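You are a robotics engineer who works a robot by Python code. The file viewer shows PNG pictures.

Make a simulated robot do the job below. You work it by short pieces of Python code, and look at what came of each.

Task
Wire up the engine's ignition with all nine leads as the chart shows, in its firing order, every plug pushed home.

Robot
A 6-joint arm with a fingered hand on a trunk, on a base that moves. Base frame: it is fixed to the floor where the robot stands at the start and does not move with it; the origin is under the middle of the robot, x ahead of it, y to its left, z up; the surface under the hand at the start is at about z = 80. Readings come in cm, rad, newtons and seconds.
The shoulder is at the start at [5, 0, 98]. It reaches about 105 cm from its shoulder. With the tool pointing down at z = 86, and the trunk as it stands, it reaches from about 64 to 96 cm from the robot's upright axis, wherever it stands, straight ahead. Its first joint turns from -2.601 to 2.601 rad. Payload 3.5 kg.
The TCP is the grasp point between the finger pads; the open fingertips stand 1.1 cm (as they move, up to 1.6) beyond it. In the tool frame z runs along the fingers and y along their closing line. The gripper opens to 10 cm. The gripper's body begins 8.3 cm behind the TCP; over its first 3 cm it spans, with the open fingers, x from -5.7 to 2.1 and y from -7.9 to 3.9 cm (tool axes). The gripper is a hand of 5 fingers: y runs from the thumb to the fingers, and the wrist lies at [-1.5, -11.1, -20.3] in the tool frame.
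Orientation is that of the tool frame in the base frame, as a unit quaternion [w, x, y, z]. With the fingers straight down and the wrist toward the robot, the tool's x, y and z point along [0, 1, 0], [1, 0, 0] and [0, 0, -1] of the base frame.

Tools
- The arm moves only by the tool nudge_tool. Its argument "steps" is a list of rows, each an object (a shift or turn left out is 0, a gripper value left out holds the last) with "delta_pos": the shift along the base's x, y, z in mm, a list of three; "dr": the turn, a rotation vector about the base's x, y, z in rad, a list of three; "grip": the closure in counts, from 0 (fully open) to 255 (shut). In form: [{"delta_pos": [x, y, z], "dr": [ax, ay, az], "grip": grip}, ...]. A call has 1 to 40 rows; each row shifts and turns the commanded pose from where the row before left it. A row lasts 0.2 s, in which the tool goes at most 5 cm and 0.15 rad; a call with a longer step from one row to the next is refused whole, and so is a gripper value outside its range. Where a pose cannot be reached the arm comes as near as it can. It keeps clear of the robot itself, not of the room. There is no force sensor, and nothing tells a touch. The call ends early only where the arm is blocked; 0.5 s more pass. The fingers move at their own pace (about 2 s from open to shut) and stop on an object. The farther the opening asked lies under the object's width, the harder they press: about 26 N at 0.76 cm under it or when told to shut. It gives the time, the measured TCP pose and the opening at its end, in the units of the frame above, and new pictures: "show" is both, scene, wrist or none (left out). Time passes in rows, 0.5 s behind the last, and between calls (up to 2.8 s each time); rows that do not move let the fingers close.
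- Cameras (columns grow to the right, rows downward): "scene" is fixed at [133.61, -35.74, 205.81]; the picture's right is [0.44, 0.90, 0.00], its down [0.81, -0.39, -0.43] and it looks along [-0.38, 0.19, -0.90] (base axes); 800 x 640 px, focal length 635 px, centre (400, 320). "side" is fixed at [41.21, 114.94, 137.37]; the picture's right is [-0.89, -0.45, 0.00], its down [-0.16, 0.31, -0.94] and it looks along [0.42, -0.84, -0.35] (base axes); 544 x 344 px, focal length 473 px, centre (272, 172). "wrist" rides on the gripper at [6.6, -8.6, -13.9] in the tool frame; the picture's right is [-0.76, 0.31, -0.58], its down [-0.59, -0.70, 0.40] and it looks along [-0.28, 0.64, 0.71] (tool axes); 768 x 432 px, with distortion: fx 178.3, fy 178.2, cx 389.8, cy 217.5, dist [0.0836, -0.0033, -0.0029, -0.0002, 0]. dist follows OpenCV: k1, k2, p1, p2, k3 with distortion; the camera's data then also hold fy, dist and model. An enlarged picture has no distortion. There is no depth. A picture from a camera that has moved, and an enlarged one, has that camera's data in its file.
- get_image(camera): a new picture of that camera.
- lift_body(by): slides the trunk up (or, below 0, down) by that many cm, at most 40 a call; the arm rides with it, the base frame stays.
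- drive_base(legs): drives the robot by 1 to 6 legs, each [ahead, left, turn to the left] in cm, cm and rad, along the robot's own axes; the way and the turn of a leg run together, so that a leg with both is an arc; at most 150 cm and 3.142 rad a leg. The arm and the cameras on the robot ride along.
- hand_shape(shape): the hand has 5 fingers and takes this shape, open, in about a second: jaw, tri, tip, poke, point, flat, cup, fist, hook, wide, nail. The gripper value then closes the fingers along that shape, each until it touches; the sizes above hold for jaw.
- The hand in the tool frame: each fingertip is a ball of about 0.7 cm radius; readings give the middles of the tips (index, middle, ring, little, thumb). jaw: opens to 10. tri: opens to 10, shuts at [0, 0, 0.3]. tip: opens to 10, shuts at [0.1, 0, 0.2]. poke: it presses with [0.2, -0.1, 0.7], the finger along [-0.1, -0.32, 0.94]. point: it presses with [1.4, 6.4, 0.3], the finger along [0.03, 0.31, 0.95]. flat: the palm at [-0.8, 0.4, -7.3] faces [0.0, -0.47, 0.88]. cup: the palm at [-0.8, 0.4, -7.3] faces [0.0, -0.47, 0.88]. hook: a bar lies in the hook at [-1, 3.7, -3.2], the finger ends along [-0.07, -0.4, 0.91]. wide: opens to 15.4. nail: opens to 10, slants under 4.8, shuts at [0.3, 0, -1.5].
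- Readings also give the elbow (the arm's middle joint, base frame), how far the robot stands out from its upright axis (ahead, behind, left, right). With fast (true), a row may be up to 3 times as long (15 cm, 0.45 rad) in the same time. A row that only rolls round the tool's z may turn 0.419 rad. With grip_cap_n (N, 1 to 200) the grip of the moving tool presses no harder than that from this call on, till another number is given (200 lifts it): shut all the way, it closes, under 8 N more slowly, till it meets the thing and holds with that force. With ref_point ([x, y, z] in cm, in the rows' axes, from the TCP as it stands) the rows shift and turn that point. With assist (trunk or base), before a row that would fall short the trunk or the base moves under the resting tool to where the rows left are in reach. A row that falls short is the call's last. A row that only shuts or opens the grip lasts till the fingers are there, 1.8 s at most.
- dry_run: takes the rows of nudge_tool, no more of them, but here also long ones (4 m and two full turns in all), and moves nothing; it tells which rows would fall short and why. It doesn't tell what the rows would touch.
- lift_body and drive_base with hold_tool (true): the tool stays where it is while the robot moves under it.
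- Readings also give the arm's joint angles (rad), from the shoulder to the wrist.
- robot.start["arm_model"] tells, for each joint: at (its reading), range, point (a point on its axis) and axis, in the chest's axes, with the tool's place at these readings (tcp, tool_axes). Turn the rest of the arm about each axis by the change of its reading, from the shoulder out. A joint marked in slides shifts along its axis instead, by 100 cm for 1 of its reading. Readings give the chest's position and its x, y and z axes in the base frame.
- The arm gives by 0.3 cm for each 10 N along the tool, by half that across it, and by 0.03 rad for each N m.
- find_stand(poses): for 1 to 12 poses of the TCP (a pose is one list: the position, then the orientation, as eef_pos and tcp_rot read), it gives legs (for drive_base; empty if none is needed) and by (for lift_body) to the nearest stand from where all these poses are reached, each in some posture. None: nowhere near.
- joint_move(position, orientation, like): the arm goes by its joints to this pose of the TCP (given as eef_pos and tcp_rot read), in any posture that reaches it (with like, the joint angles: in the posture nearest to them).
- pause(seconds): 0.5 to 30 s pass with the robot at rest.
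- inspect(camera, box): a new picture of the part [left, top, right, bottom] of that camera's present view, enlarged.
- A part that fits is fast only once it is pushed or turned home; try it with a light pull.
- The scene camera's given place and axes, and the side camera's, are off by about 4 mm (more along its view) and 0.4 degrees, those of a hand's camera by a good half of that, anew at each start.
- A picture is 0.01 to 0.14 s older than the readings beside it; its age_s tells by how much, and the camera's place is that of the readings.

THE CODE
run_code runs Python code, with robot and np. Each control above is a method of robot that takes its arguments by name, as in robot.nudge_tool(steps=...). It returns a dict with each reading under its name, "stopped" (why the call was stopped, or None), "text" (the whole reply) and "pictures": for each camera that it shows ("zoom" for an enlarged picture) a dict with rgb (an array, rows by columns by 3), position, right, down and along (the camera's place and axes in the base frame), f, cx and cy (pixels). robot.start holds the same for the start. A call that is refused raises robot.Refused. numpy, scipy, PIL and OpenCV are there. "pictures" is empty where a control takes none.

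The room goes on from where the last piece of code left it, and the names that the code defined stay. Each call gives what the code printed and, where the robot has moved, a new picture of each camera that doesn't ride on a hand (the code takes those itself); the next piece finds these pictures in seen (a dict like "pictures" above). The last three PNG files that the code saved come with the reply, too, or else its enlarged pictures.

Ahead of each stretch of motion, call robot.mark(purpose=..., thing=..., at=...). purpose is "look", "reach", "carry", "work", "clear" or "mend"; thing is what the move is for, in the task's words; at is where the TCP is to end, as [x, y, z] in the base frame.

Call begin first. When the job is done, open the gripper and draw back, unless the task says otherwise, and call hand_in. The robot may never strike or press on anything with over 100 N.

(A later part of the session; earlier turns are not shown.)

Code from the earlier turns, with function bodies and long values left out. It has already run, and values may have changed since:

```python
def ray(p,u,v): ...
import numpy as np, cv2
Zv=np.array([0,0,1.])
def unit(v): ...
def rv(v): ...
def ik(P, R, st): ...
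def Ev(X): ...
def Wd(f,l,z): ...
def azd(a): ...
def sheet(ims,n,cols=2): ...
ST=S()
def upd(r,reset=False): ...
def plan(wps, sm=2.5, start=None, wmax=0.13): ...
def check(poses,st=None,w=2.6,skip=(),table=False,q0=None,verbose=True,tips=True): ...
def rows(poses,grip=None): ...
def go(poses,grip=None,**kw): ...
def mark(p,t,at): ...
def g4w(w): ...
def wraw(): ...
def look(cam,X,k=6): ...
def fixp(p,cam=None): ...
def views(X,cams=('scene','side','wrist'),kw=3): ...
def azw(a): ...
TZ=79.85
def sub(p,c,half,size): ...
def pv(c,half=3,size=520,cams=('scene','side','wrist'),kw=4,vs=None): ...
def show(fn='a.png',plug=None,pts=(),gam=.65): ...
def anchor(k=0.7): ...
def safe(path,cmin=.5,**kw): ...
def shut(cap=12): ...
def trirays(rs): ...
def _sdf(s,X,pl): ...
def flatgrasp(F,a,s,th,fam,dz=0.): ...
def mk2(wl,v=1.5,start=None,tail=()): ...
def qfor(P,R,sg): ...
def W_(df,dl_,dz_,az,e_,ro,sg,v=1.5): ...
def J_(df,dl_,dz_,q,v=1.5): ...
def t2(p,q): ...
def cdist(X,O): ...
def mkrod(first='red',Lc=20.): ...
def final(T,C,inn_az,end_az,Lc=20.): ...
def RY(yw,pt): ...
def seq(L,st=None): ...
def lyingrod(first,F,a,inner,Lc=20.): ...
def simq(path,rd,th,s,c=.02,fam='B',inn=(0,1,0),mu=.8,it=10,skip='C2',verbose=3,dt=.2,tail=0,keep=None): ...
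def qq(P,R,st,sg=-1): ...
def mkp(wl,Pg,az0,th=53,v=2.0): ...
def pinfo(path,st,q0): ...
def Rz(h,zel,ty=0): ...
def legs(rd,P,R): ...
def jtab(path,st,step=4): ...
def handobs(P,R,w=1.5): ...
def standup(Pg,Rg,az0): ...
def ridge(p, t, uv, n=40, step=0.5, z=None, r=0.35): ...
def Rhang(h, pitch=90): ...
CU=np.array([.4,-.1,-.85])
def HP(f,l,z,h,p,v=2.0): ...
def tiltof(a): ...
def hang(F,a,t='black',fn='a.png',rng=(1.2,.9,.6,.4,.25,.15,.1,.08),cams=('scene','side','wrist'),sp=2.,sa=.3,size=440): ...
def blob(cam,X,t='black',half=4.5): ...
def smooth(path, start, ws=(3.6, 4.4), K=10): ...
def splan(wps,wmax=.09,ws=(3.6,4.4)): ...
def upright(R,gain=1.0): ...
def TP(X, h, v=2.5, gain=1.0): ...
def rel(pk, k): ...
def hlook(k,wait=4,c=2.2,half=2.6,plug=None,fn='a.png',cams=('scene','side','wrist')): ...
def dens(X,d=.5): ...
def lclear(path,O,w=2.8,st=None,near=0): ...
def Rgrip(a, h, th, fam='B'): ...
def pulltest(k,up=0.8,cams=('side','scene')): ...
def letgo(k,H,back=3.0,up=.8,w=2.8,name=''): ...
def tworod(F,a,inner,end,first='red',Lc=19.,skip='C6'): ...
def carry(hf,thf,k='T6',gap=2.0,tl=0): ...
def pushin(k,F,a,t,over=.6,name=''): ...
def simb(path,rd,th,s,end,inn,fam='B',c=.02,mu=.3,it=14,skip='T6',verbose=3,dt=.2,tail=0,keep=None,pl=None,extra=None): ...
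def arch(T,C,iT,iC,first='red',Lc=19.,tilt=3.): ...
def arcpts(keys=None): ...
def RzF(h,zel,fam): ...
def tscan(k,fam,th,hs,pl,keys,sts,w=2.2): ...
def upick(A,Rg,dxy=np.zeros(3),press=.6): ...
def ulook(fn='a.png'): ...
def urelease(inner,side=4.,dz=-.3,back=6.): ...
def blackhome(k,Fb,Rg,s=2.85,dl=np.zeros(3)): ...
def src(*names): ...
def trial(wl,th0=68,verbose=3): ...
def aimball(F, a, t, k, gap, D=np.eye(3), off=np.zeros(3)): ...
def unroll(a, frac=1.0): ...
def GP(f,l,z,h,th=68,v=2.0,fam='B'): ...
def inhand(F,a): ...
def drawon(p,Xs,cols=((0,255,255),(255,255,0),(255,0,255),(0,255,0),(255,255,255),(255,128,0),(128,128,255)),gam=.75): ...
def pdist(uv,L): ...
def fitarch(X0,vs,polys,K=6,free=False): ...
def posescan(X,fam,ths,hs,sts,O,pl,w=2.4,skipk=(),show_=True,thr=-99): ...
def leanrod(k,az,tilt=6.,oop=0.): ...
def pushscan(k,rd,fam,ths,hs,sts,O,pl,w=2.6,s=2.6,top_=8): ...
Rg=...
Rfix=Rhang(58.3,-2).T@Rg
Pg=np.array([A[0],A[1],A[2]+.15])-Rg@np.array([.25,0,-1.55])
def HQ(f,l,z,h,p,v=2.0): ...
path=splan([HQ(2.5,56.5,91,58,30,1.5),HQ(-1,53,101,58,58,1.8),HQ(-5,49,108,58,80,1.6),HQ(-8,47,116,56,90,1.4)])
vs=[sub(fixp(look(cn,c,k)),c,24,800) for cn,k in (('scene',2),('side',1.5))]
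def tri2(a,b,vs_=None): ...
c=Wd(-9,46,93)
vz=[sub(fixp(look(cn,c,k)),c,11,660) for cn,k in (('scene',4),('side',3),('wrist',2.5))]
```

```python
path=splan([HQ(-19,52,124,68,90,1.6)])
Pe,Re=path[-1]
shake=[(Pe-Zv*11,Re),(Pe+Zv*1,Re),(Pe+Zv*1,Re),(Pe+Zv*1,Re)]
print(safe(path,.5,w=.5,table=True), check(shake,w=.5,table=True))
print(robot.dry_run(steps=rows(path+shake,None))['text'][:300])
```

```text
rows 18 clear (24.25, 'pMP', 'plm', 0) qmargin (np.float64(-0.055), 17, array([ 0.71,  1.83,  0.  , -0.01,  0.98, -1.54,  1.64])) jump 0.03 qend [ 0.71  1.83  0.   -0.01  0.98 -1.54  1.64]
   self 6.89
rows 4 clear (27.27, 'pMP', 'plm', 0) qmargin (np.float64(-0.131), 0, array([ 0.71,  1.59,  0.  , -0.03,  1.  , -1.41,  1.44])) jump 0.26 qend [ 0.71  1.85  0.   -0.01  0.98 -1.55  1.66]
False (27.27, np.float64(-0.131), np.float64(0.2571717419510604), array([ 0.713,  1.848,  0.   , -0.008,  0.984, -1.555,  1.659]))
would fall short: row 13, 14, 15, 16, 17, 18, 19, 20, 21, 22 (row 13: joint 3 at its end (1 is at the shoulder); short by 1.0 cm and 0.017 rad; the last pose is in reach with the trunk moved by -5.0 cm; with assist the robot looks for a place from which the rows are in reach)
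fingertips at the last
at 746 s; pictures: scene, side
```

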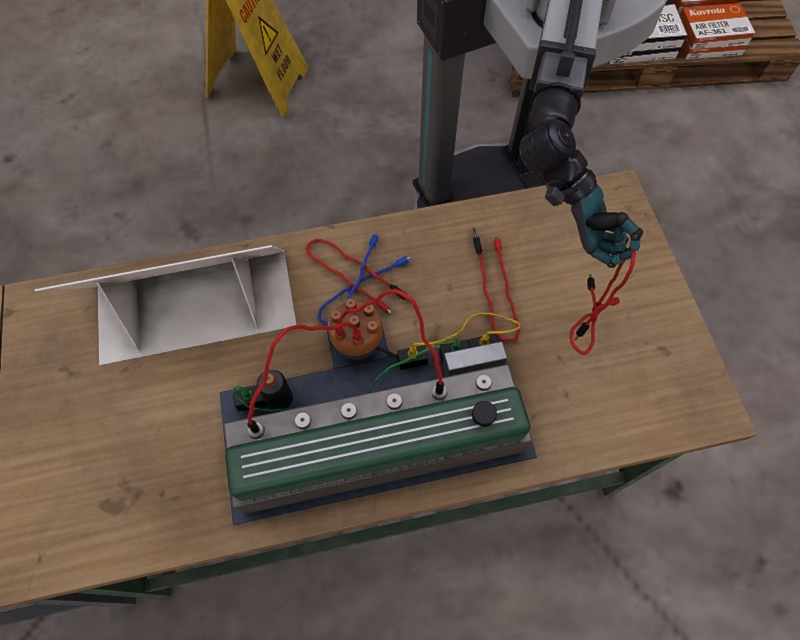

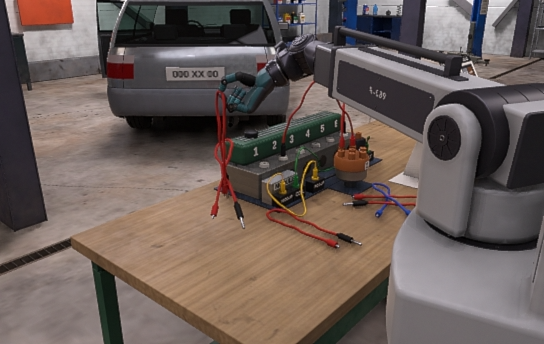

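```python
path=splan([HQ(-17.5,52,123,82,90,1.6)])
Pe,Re=path[-1]
shake=[(Pe-Zv*11,Re),(Pe+Zv*1,Re),(Pe+Zv*1,Re),(Pe+Zv*1,Re)]
c_=check(shake,w=.5,table=True)
if safe(path,.5,w=.5,table=True) and c_[1]>.02:
    mark('work','shake the second lead off the held one',Pe)
    go(path); go(shake,fast=True); upd(robot.pause(seconds=1.5))
c=Wd(-16,50,97); vs=[sub(fixp(look(cn,c,k)),c,27,800) for cn,k in (('scene',2),('side',1.2))]; sheet([drawon(p,[]) for p in vs],'a.png',2)
```

```text
rows 4 clear (25.17, 'pMP', 'plm', 0) qmargin (np.float64(0.182), 0, array([ 0.71,  1.57,  0.  ,  0.04,  1.01, -1.61,  1.29])) jump 0.38 qend [ 0.71  1.8   0.    0.05  1.03 -1.73  1.49]
rows 17 clear (24.25, 'pMP', 'plm', 0) qmargin (np.float64(0.24), 16, array([ 0.71,  1.78,  0.  ,  0.05,  1.03, -1.72,  1.47])) jump 0.05 qend [ 0.71  1.78  0.    0.05  1.03 -1.72  1.47]
   self 6.62
t 750.0 P [ 94.2   30.19 123.14] E [-17.539  52.999 123.14 ] err [0.064 0.053 0.26 ] rerr [ 0.004 -0.001  0.001] w 0.14 stopped None
   q [ 0.71   1.778  0.     0.051  1.033 -1.717  1.477] stand [-77.789  58.068 120.99 ] -0.03 idx [ 0.43  0.69 -1.61] thb [ 0.34 -0.99 -1.45]
t 751.1 P [ 94.59  30.33 124.78] E [-17.193  53.226 124.78 ] err [0.454 0.193 0.9  ] rerr [-0.003 -0.002 -0.003] w 0.16 stopped None
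   q [ 0.702  1.812  0.     0.056  1.03  -1.726  1.506] stand [-77.767  58.063 120.99 ] -0.03 idx [ 0.43  0.69 -1.61] thb [ 0.16 -0.99 -1.48]
at 753 s; pictures: scene, side, a.png
```

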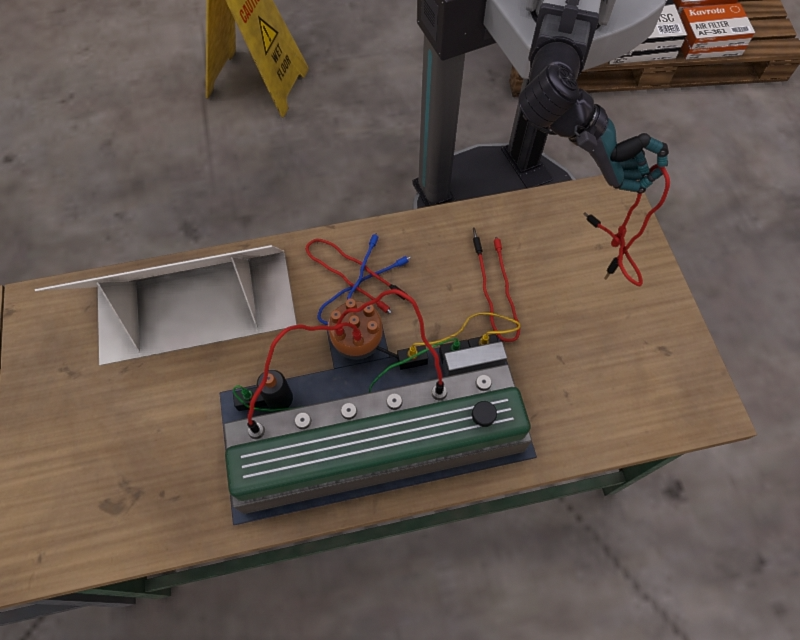

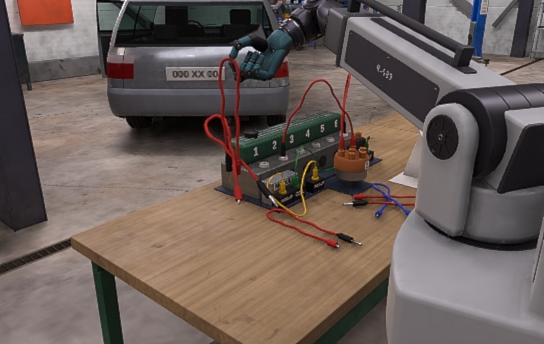

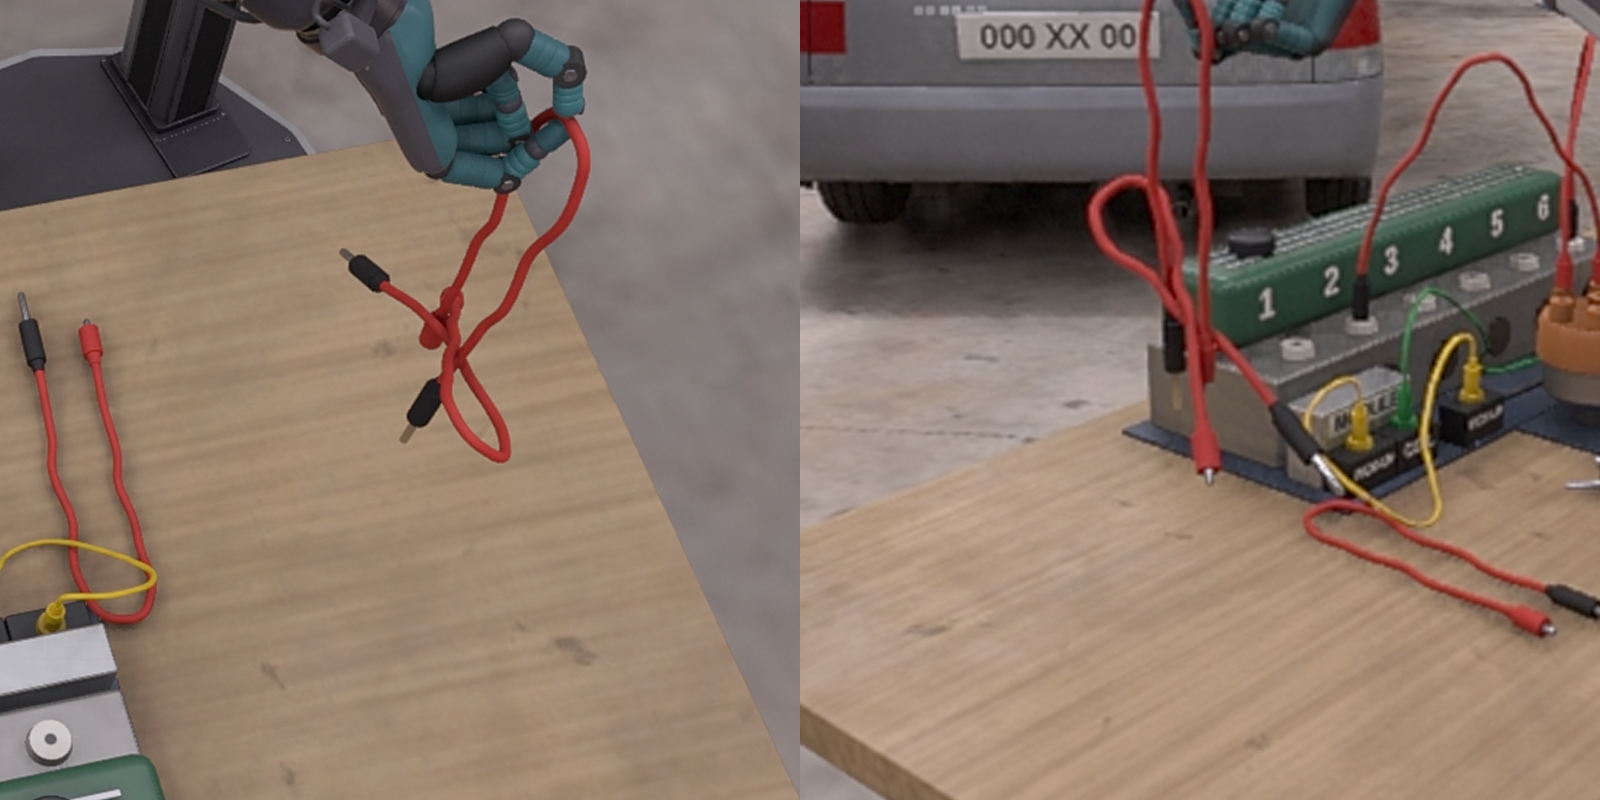

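```python
print('knot',tri2((450,335),(1200,335)),'R4 U',tri2((500,460),(1125,180)),'b4 tip',tri2((344,252),(1340,492)),'B3 tip',tri2((404,440),(1177,407)))
Y,e=trirays([ray(vs[0],450,335),ray(vs[1],400,335)]); c=Y+Zv*.5
wraw()
vz=[sub(fixp(look(cn,c,k)),c,7,660) for cn,k in (('scene',6),('side',4.5),('wrist',4))]; sheet([drawon(p,[],gam=.6) for p in vz],'a.png',3)
```

```text
knot (array([-17.5,  51.9, 102.5]), [0.4, 0.4]) R4 U (array([ -5.2,  47.3, 110. ]), [0.92, 0.92]) b4 tip (array([-29.5,  51.4,  94.7]), [0.01, 0.01]) B3 tip (array([-13.6,  49.8,  95.8]), [0.03, 0.03])
at 753 s; pictures: a.png
```

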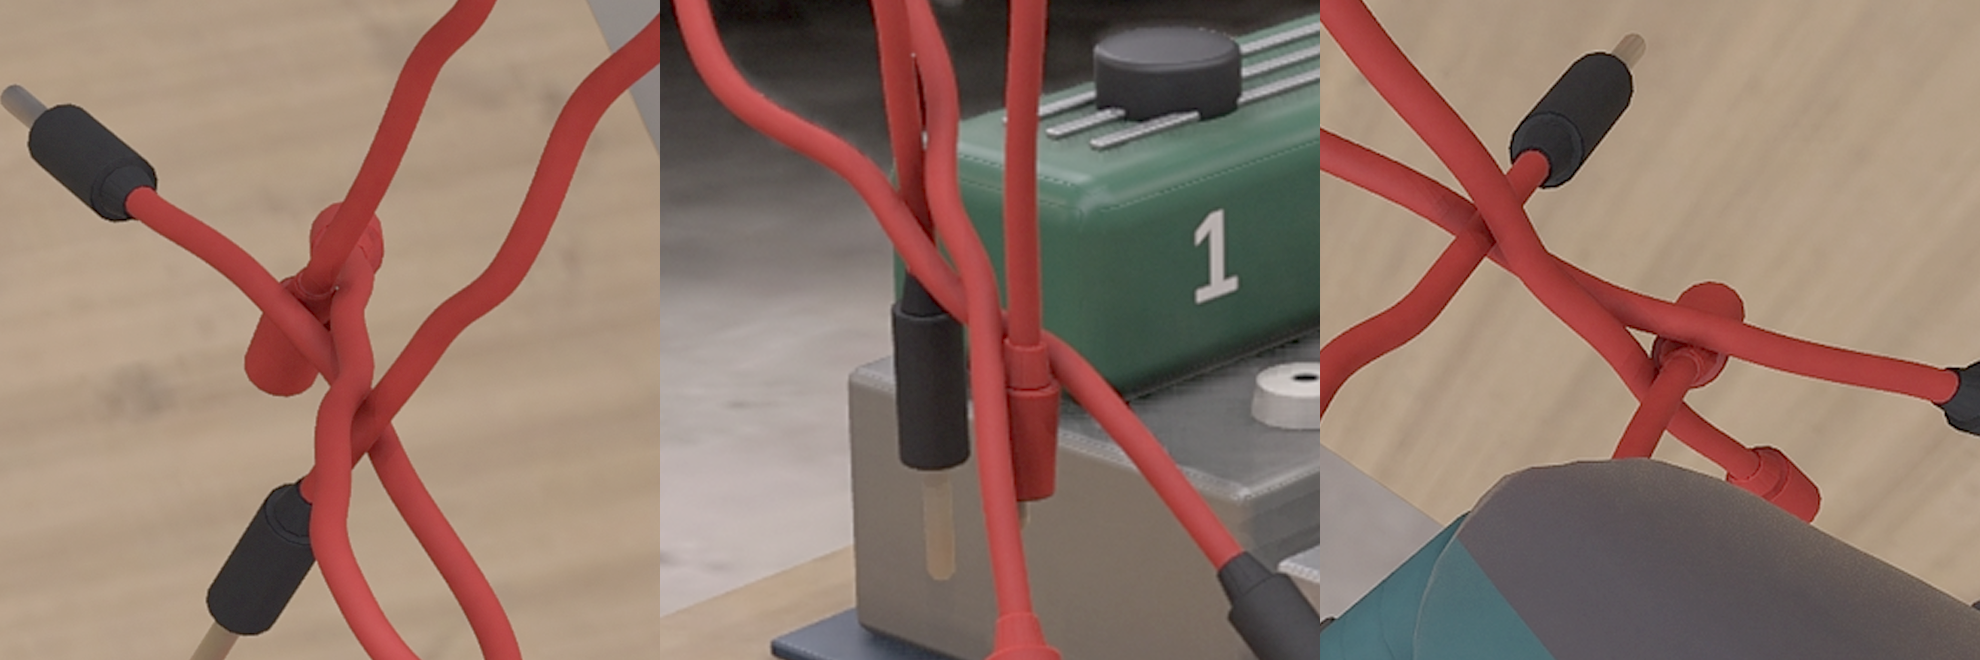

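```python
Pe,Re=ST.Pc.copy(),ST.Rc.copy()
shake=[(Pe-Zv*14,Re),(Pe,Re)]*4+[(Pe-Zv*7,Re)]*3
print(check(shake,w=.5,table=True)[:3])
go(shake,fast=True); upd(robot.pause(seconds=1.5))
c=Wd(-16,50,95); vs=[sub(fixp(look(cn,c,k)),c,27,800) for cn,k in (('scene',2),('side',1.2))]; sheet([drawon(p,[]) for p in vs],'a.png',2)
```

```text
rows 11 clear (23.97, 'pMP', 'plm', 0) qmargin (np.float64(0.185), 0, array([ 0.71,  1.53,  0.  ,  0.04,  1.01, -1.59,  1.26])) jump 0.28 qend [ 0.71  1.67  0.    0.04  1.02 -1.66  1.38]
(23.97, np.float64(0.185), np.float64(0.27945669590526756))
t 755.4 P [ 93.96  29.59 116.63] E [-17.632  52.36  116.63 ] err [-0.176 -0.547 -0.25 ] rerr [ 0.001 -0.004 -0.   ] w 0.14 stopped None
   q [ 0.719  1.656  0.     0.044  1.021 -1.66   1.365] stand [-77.789  58.068 121.   ] -0.03 idx [ 0.43  0.69 -1.61] thb [ 0.16 -0.99 -1.48]
at 758 s; pictures: scene, side, a.png
```

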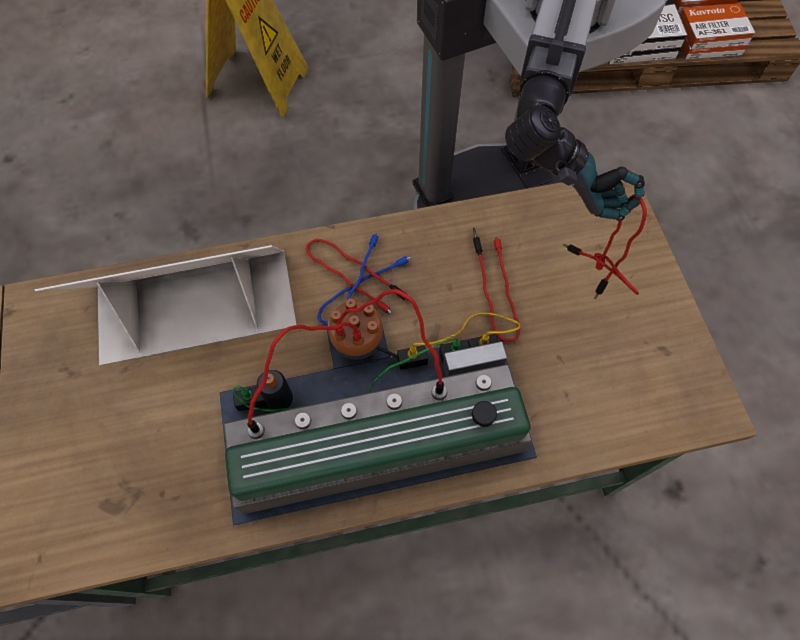

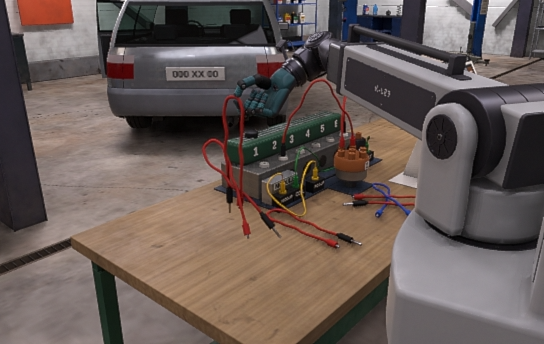

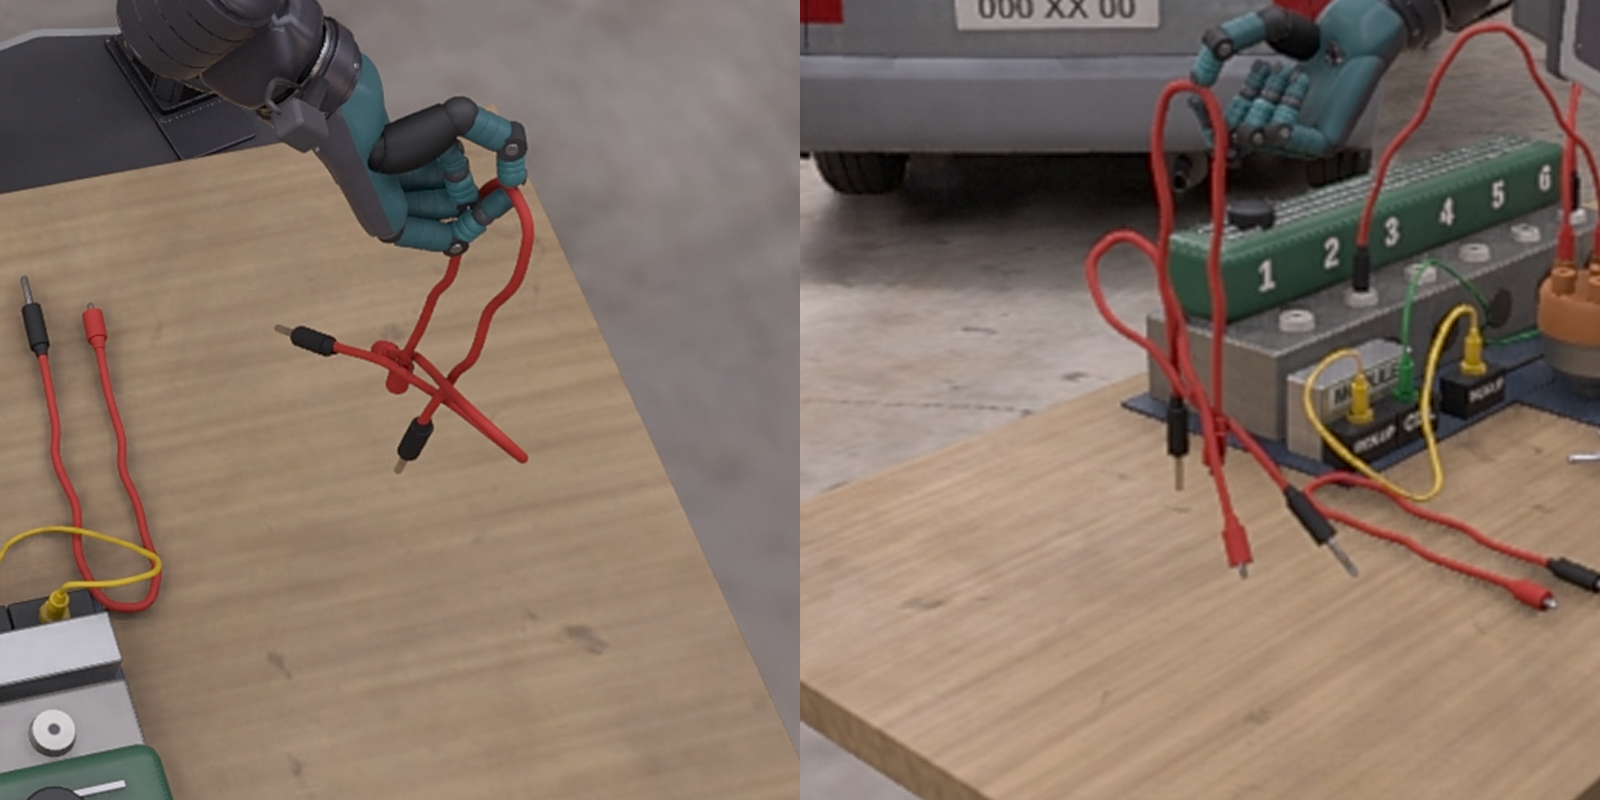

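```python
path=splan([HQ(-19,49.5,112,64,84,1.3),HQ(-17.5,52,106,60,70,1.3),HQ(-14,58.5,98,60,50,1.5),HQ(-11,64,89,60,24,1.5),HQ(-10,66,83,60,6,1.2),HQ(-9.8,66.3,80.9,60,0,.7)])
if safe(path,.3,w=.5,table=True):
    mark('mend','lay the tangled red leads down',path[-1][0]); go(path)
c=Wd(-17,53,82); vs=[sub(fixp(look(cn,c,k)),c,21,850) for cn,k in (('scene',2.5),('side',1.6))]; sheet([drawon(p,[]) for p in vs],'a.png',2)
```

```text
rows 41 clear (0.91, 'table', 'thb', 40) qmargin (np.float64(-0.174), 12, array([ 0.6 ,  1.58,  0.  , -0.03,  0.65, -1.24,  1.59])) jump 0.07 qend [-0.09  1.25  0.    0.19 -0.59 -1.51  2.35]
   self 6.6
at 758 s; pictures: a.png
```

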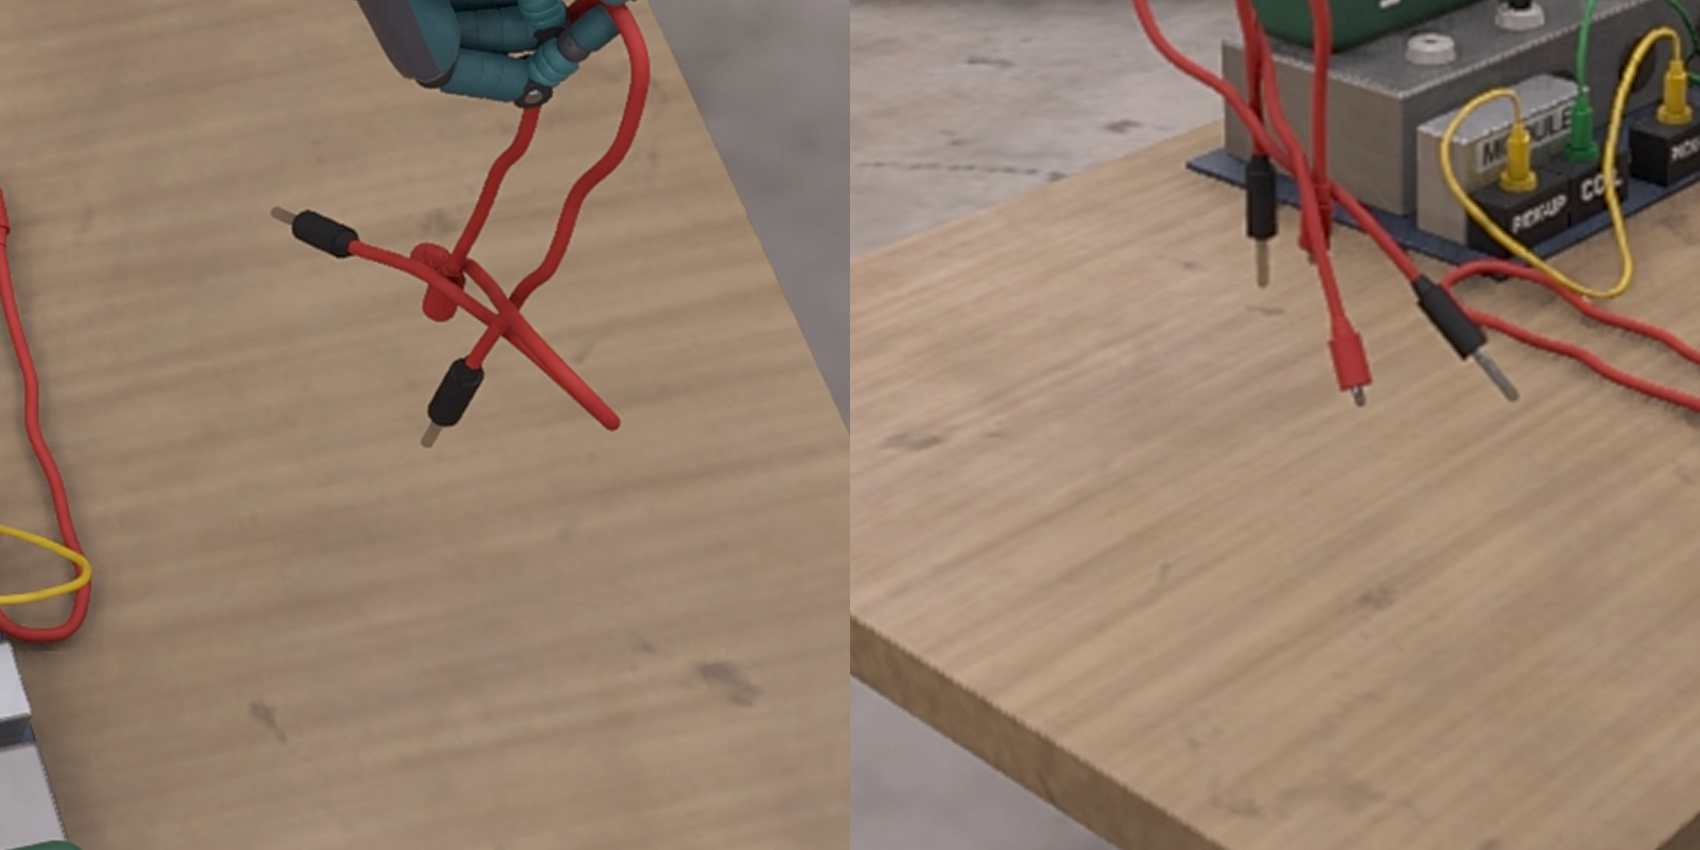

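```python
path=splan([HQ(-15.5,49.5,112,72,82,1.3),HQ(-14.5,51.5,106,70,68,1.3),HQ(-13,55.5,101,70,56,1.3)])
if safe(path,.3,w=.5,table=True):
    mark('mend','lay the tangled red leads down',Wd(-9,66,80)); go(path)
c=Wd(-15,50,87); vs=[sub(fixp(look(cn,c,k)),c,19,850) for cn,k in (('scene',2.5),('side',1.6))]; sheet([drawon(p,[]) for p in vs],'a.png',2)
```

```text
rows 23 clear (18.05, 'table', 'mid', 21) qmargin (np.float64(0.095), 14, array([ 0.55,  1.57,  0.  ,  0.02,  0.56, -1.3 ,  1.5 ])) jump 0.05 qend [ 0.43  1.53  0.    0.02  0.37 -1.22  1.6 ]
   self 6.62
t 763.2 P [ 99.42  32.27 100.67] E [-12.951  56.243 100.67 ] err [0.023 0.017 0.279] rerr [ 0.004 -0.003 -0.002] w 0.14 stopped None
   q [ 0.435  1.536  0.     0.026  0.37  -1.22   1.599] stand [-77.786  58.1   120.99 ] -0.03 idx [ 0.43  0.69 -1.61] thb [ 0.16 -0.99 -1.48]
at 763 s; pictures: scene, side, a.png
```

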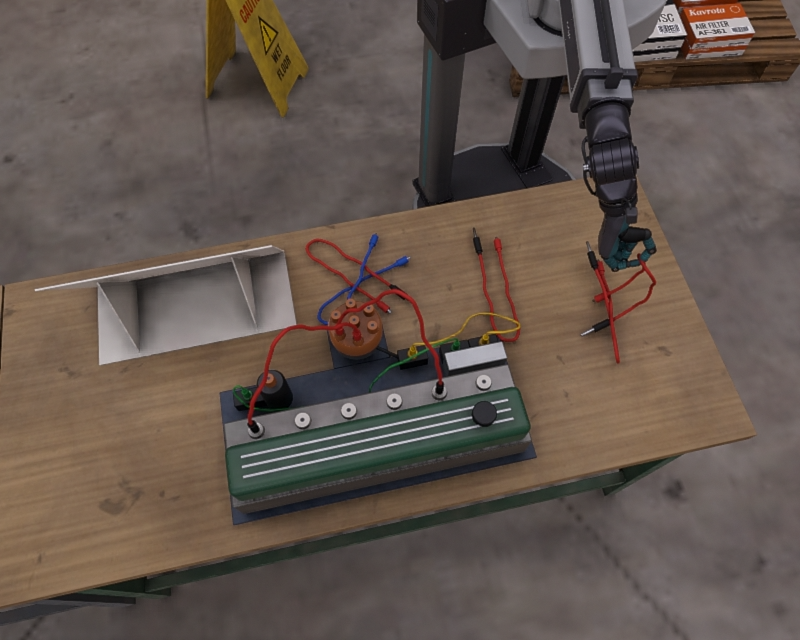

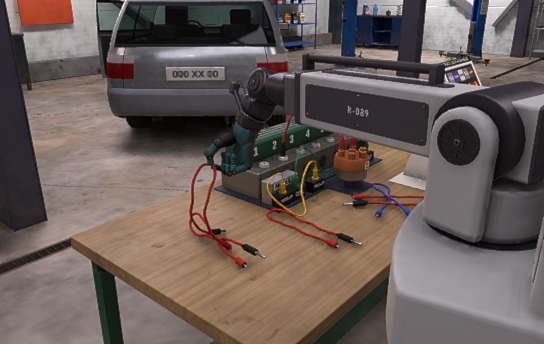

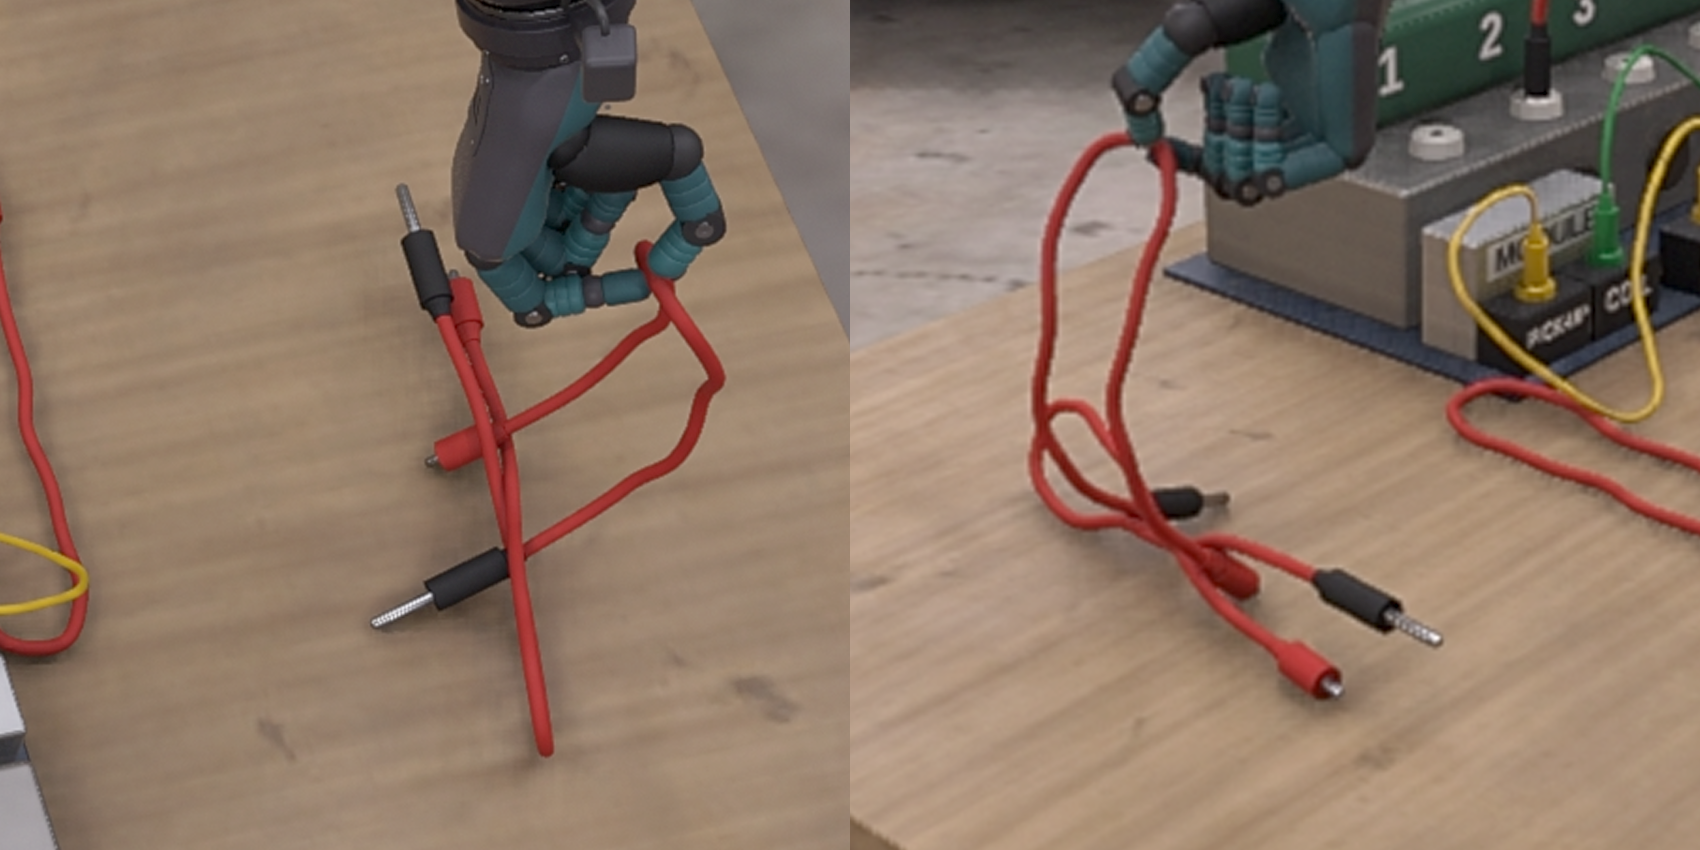

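```python
print('red tip',tri2((430,462),(1258,592)),'black tip',tri2((375,626),(1228,499)),'b4 tip',tri2((402,186),(1440,640)),'b4 boot',tri2((441,315),(1313,574)),'R4 U',tri2((545,752),(1050,410)))
path=splan([HQ(-10.5,62,94,70,38,1.5),HQ(-8.3,66.5,87,70,18,1.4),HQ(-7.4,68.3,83,70,5,1.1),HQ(-7.3,68.5,81,70,0,.7)])
if safe(path,.3,w=.5,table=True):
    go(path)
    P1=ST.Pc+Zv*9; mark('clear','bend of the red lead',P1)
    go([(ST.Pc,ST.Rc)]*3+plan([(P1,None,1.8)],sm=1.5),grip=g4w(2.2))
c=Wd(-16,55,81); vs=[sub(fixp(look(cn,c,k)),c,19,850) for cn,k in (('scene',2.5),('side',1.6))]; sheet([drawon(p,[]) for p in vs],'a.png',2)
```

```text
red tip (array([-16.1,  52.6,  80.1]), [0.05, 0.05]) black tip (array([-8.7, 47.2, 80.1]), [0.08, 0.08]) b4 tip (array([-29. ,  54.8,  83.5]), [0.02, 0.02]) b4 boot (array([-21.6,  54.3,  83.7]), [0.19, 0.19]) R4 U (array([-0.2, 51. , 83.5]), [0.23, 0.23])
rows 28 clear (1.01, 'table', 'thb', 27) qmargin (np.float64(0.117), 0, array([ 0.43,  1.53,  0.  ,  0.02,  0.37, -1.22,  1.6 ])) jump 0.06 qend [-0.11  1.26  0.    0.2  -0.63 -1.43  2.23]
   self 6.79
t 769.8 P [107.7   42.82  80.18] E [-7.37  68.438 80.18 ] err [ 0.165 -0.065  0.091] rerr [ 0.003 -0.004  0.001] w 0.17 stopped None
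   q [-0.11   1.26   0.     0.202 -0.625 -1.429  2.222] stand [-77.928  58.303 121.14 ] -0.03 idx [ 0.43  0.69 -1.61] thb [ 0.16 -0.99 -1.48]
t 772.9 P [107.75  42.89  89.25] E [-7.338 68.518 89.25 ] err [0.215 0.005 0.161] rerr [ 0.005 -0.004  0.003] w 2.28 stopped None
   q [-0.108  1.391  0.     0.18  -0.618 -1.534  2.143] stand [-77.935  58.29  121.14 ] -0.03 idx [ 0.3   2.03 -1.48] thb [ 0.11 -1.88 -1.56]
at 773 s; pictures: scene, side, a.png
```

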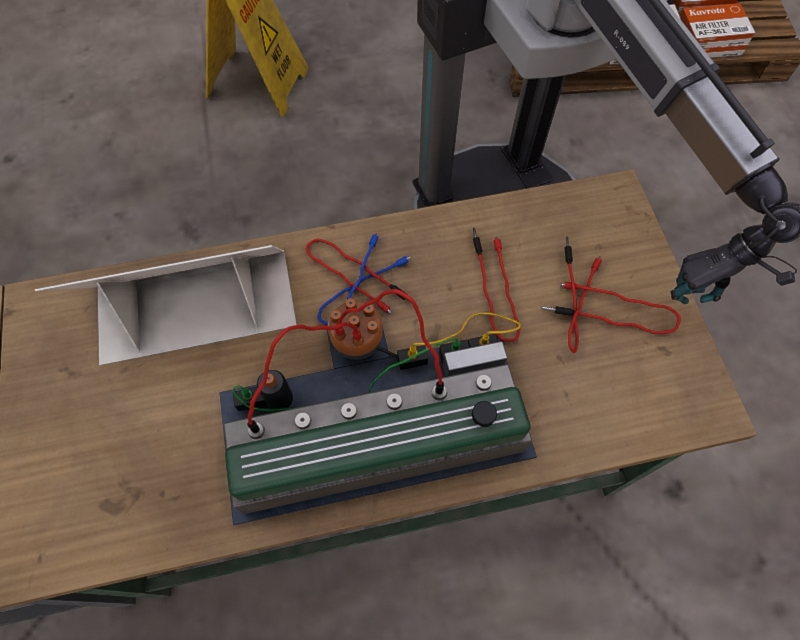

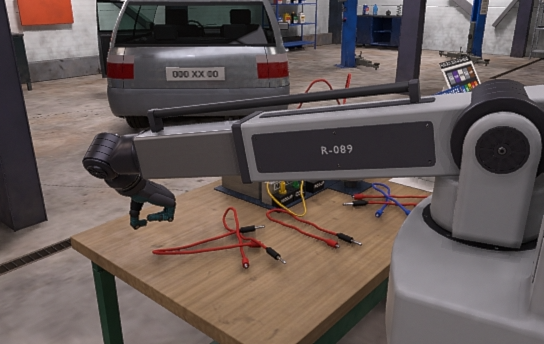

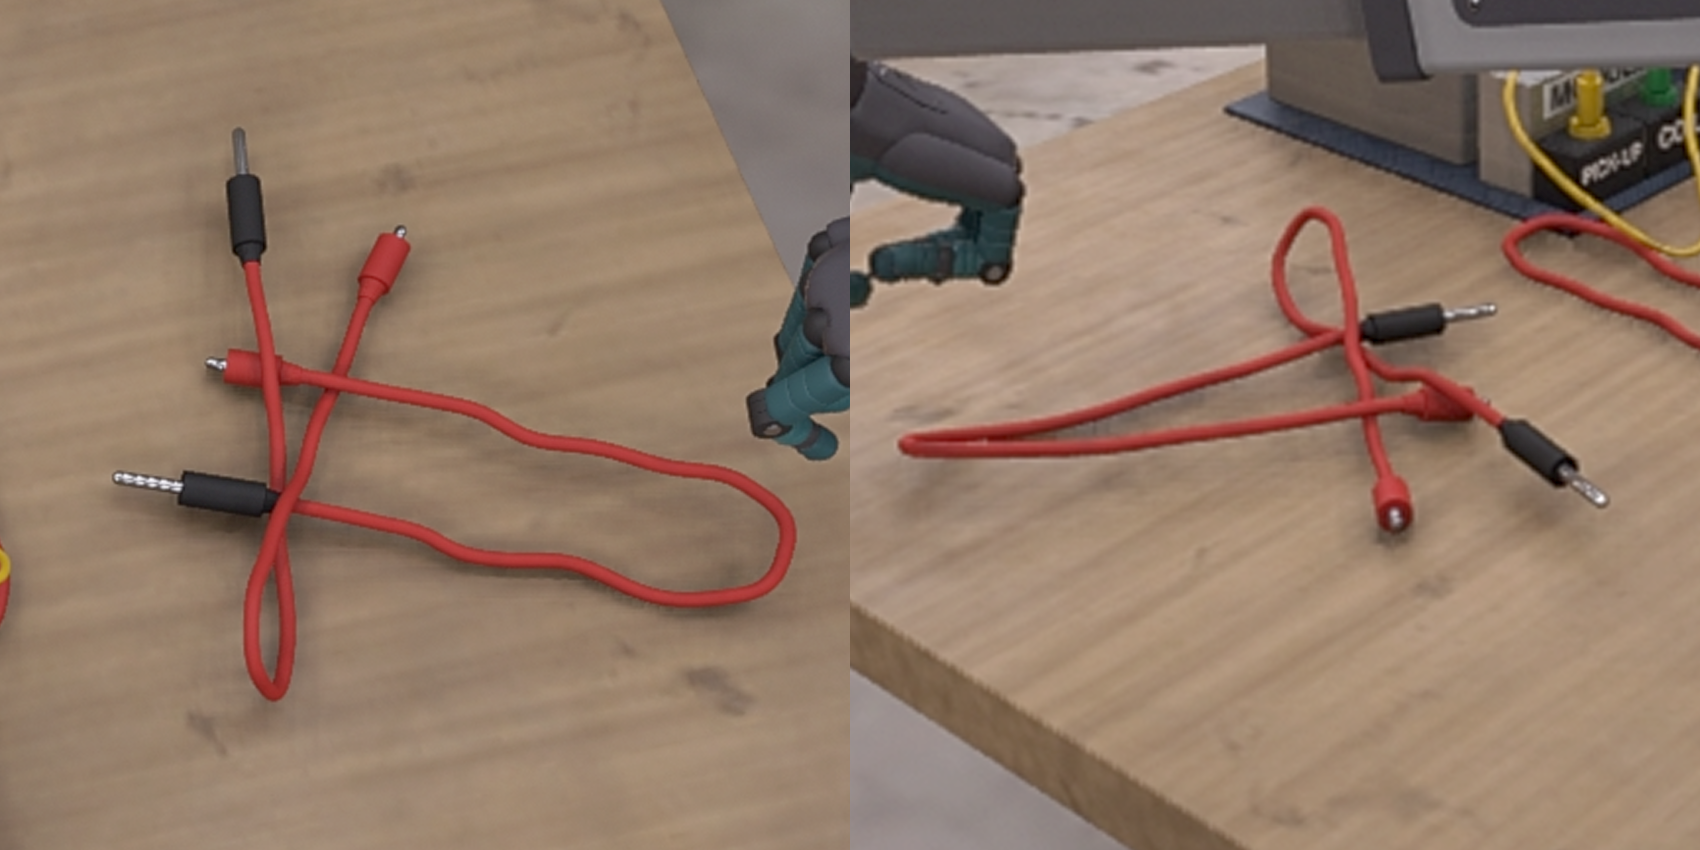

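```python
def tri3(a,b,v=None):
    v=v or vs; Y,e=trirays([ray(v[0],*a),ray(v[1],b[0]-v[0]['rgb'].shape[1],b[1])]); return Y
tipb=tri3((239,131),(1603,500)); boot=tri3((250,263),(1503,426)); a=unit(tipb-boot); F=tipb-a*2.9
F,a=hang(F,a,'black',cams=('scene','side'),rng=(.5,.3,.2,.1,.08),sp=.5,sa=.1,fn='b.png'); Fb4,ab4=F,a
print('az',azw(a)+13.7,'el',np.degrees(np.arcsin(a[2])))
print('R3 red tip',Ev(tri3((208,362),(1490,403))),'cross',Ev(tri3((270,370),(1430,376))),'B3 tip',Ev(tri3((115,478),(1493,310))),'R4 U',Ev(tri3((274,697),(1318,212))),'r4 tip',Ev(tri3((402,230),(1395,520))),'R3 U',Ev(tri3((788,535),(905,440))))
G=F-a*1.9
for hh in (85,-95):
    Rg=Rhang(hh,0); Pg=G+Zv*.1-Rg@np.array([.25,0,-1.55]); print(hh,ik(Pg,Rg,ST.st)[0].round(2))
```

```text
black F [-29.26  50.77  81.83] tip [-32.16  51.55  81.66] tilt [-74.5  15.1] [('scene', 61, 0.037), ('side', 49, 0.037)]
az 165.0384938412007 el -3.254482695837024
R3 red tip [[-21.393  46.686  80.532]] cross [[-19.62   48.68   82.131]] B3 tip [[-16.329  40.593  81.255]] R4 U [[-4.781 42.421 83.663]] r4 tip [[-25.702  57.411  81.123]] R3 U [[-6.844 67.951 82.462]]
85 [ 0.16  1.14  0.    0.01 -0.66 -1.31  1.94]
-95 [ 0.62  1.19  0.    0.07  0.61 -1.45 -2.06]
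at 773 s; pictures: b.png
```

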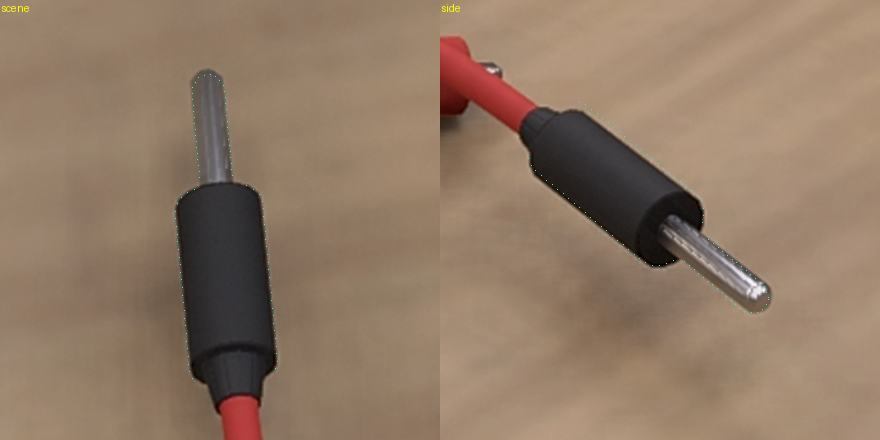

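```python
def Rlean(h,lean,pitch=0):
    # tool z leans toward azimuth h+90 by 'lean' degrees
    R=rv(azd(h)*np.radians(lean))@Rhang(h,pitch)
    return R if (R[:,2]@azd(h+90))*lean>=0 else rv(azd(h)*np.radians(-lean))@Rhang(h,pitch)
TN=np.array([.25,0,-1.5])
G=Fb4-ab4*2.0; Rg=Rlean(75,12); Pg=G+Zv*.1-Rg@TN
path=plan([(Pg+Zv*5,Rg,3.),(Pg,Rg,1.0)],sm=2.5)
if safe(path,.3,w=3,table=True):
    mark('mend','black plug of the tangled lead',Pg); go(path,grip=g4w(3.0)); anchor()
    pv(G,3.2,size=600,kw=4); show('a.png',(Fb4,ab4,'black'),pts=[G,ST.P+ST.R@ST.tips[0],ST.P+ST.R@ST.tips[4]])
```

```text
rows 17 clear (1.44, 'table', 'thb', 16) qmargin (np.float64(0.263), 10, array([ 0.18,  1.27,  0.  ,  0.05, -0.56, -1.65,  1.86])) jump 0.04 qend [ 0.18  1.19  0.    0.07 -0.56 -1.58  1.89]
   self 6.77
t 776.5 P [83.63 30.1  80.69] E [-27.795  50.438  80.69 ] err [0.088 0.025 0.058] rerr [ 0.002 -0.001 -0.002] w 3.05 stopped None
   q [ 0.185  1.192  0.     0.066 -0.557 -1.587  1.89 ] stand [-77.965  58.242 121.14 ] -0.03 idx [ 0.27  2.26 -1.39] thb [ 0.2  -2.31 -1.48]
anchor: cam-tcp [ 0.038 -0.181 -0.069] Pc [83.617 30.029 80.649]
at 777 s; pictures: scene, side, a.png
```

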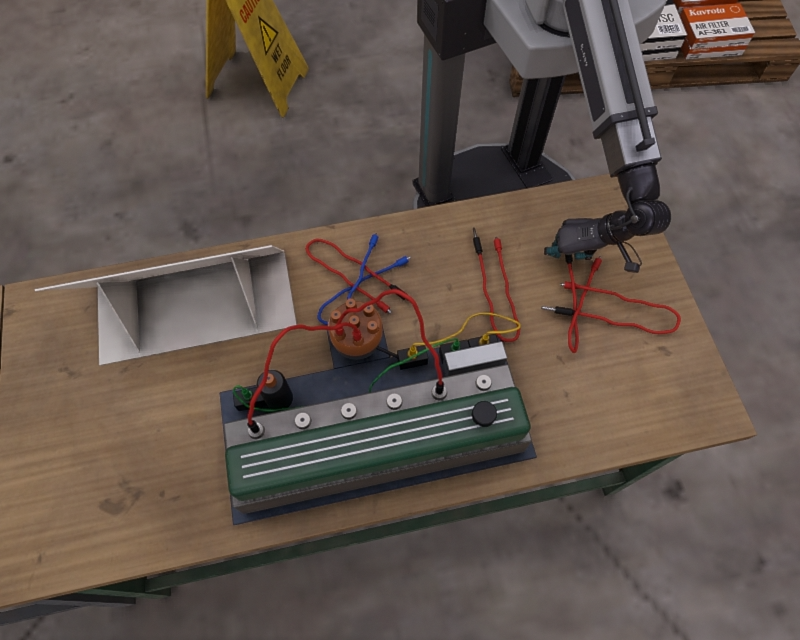

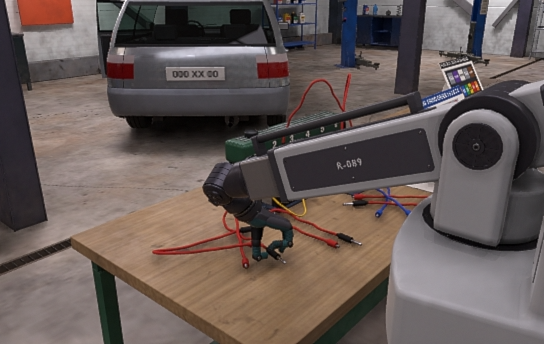

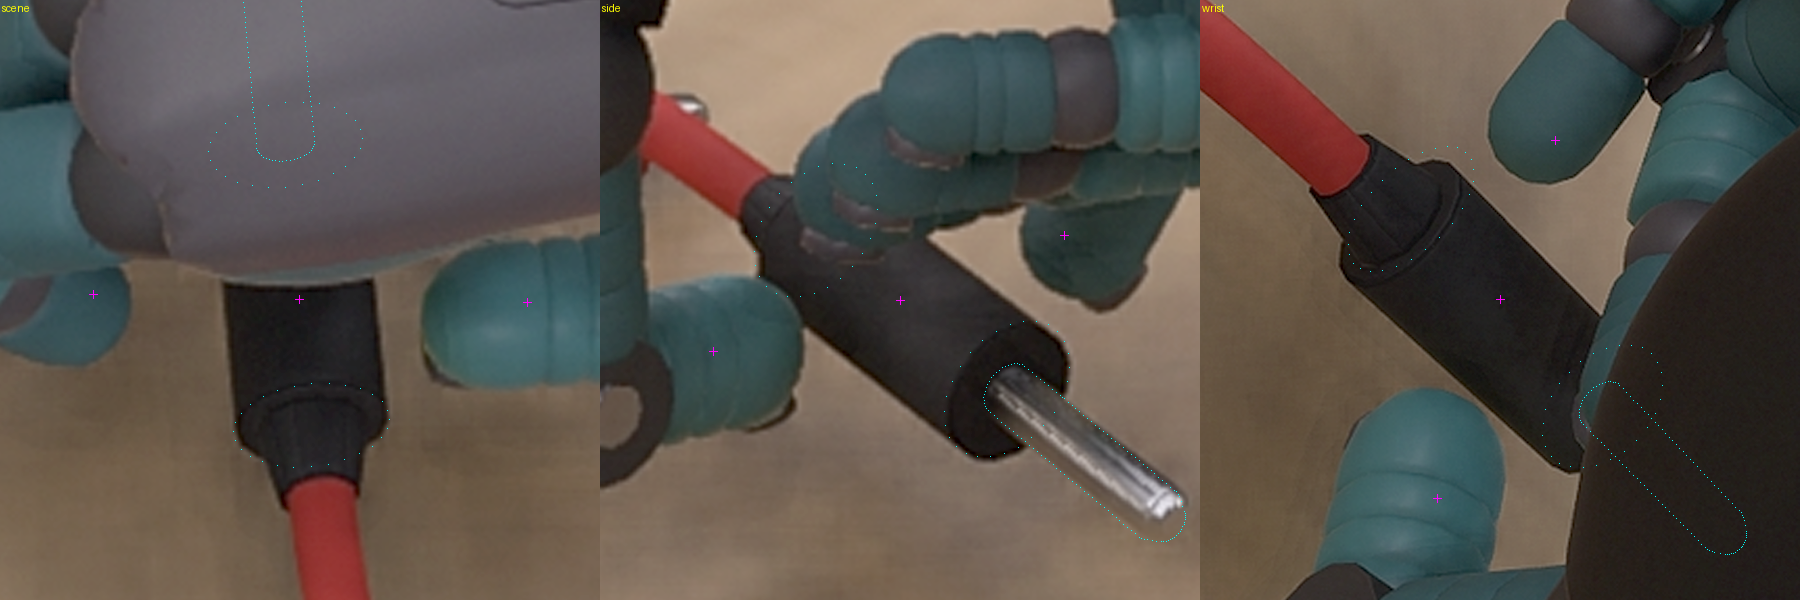

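```python
go([(ST.Pc-Zv*.2,ST.Rc)]); shut(7)
G0=ST.Pc+ST.Rc@TN
def NP(G,h,lean=12,v=1.3): R=Rlean(h,lean); return (G-R@TN,R,v)
G1=G0+Zv*1.5+azd(-105)*1.5; G2=G0+Zv*1.3+azd(-105)*5.5+azd(-15)*1.0; G3=G0+azd(-105)*9+azd(-15)*3.0; G3[2]=TZ+1.05
path=plan([NP(G1,78),NP(G2,92),NP(G3+Zv*1.2,105),NP(G3,105,v=.7)],sm=2)
print(Ev(G3))
if ST.w>.6 and safe(path,.15,w=1.5,table=True):
    mark('mend','lift the top strand off the red plug',path[-1][0]); go(path)
c=Wd(-18,47,81); vs=[sub(fixp(look(cn,c,k)),c,16,850) for cn,k in (('scene',3),('side',2))]; sheet([drawon(p,[]) for p in vs],'a.png',2)
```

```text
t 776.9 P [83.58 30.04 80.53] E [-27.829  50.368  80.53 ] err [-0.037  0.011  0.081] rerr [ 0.001 -0.001 -0.001] w 3.05 stopped None
   q [ 0.185  1.189  0.     0.066 -0.557 -1.585  1.892] stand [-77.955  58.245 121.14 ] -0.03 idx [ 0.27  2.26 -1.39] thb [ 0.2  -2.31 -1.48]
t 779.0 P [83.58 30.03 80.45] E [-27.827  50.358  80.45 ] err [-0.037  0.001  0.001] rerr [ 0.001 -0.001 -0.001] w 0.83 stopped None
   q [ 0.185  1.187  0.     0.068 -0.557 -1.583  1.892] stand [-77.965  58.242 121.14 ] -0.03 idx [ 0.42  1.06 -1.45] thb [ 0.25 -1.42 -1.56]
[[-26.685  40.749  80.9  ]]
rows 12 clear (0.29, 'table', 'thb', 11) qmargin (np.float64(0.125), 8, array([ 0.35,  1.16,  0.  ,  0.03, -0.73, -1.18,  1.42])) jump 0.07 qend [ 0.36  1.13  0.    0.03 -0.75 -1.14  1.41]
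   self 6.87
t 781.8 P [81.81 20.25 79.62] E [-27.259  40.435  79.62 ] err [-0.075 -0.157  0.135] rerr [ 0.001 -0.007  0.001] w 0.8 stopped None
   q [ 0.367  1.136  0.     0.026 -0.745 -1.136  1.405] stand [-77.963  58.109 121.02 ] -0.03 idx [ 0.42  1.06 -1.45] thb [ 0.25 -1.42 -1.56]
at 783 s; pictures: scene, side, a.png
```

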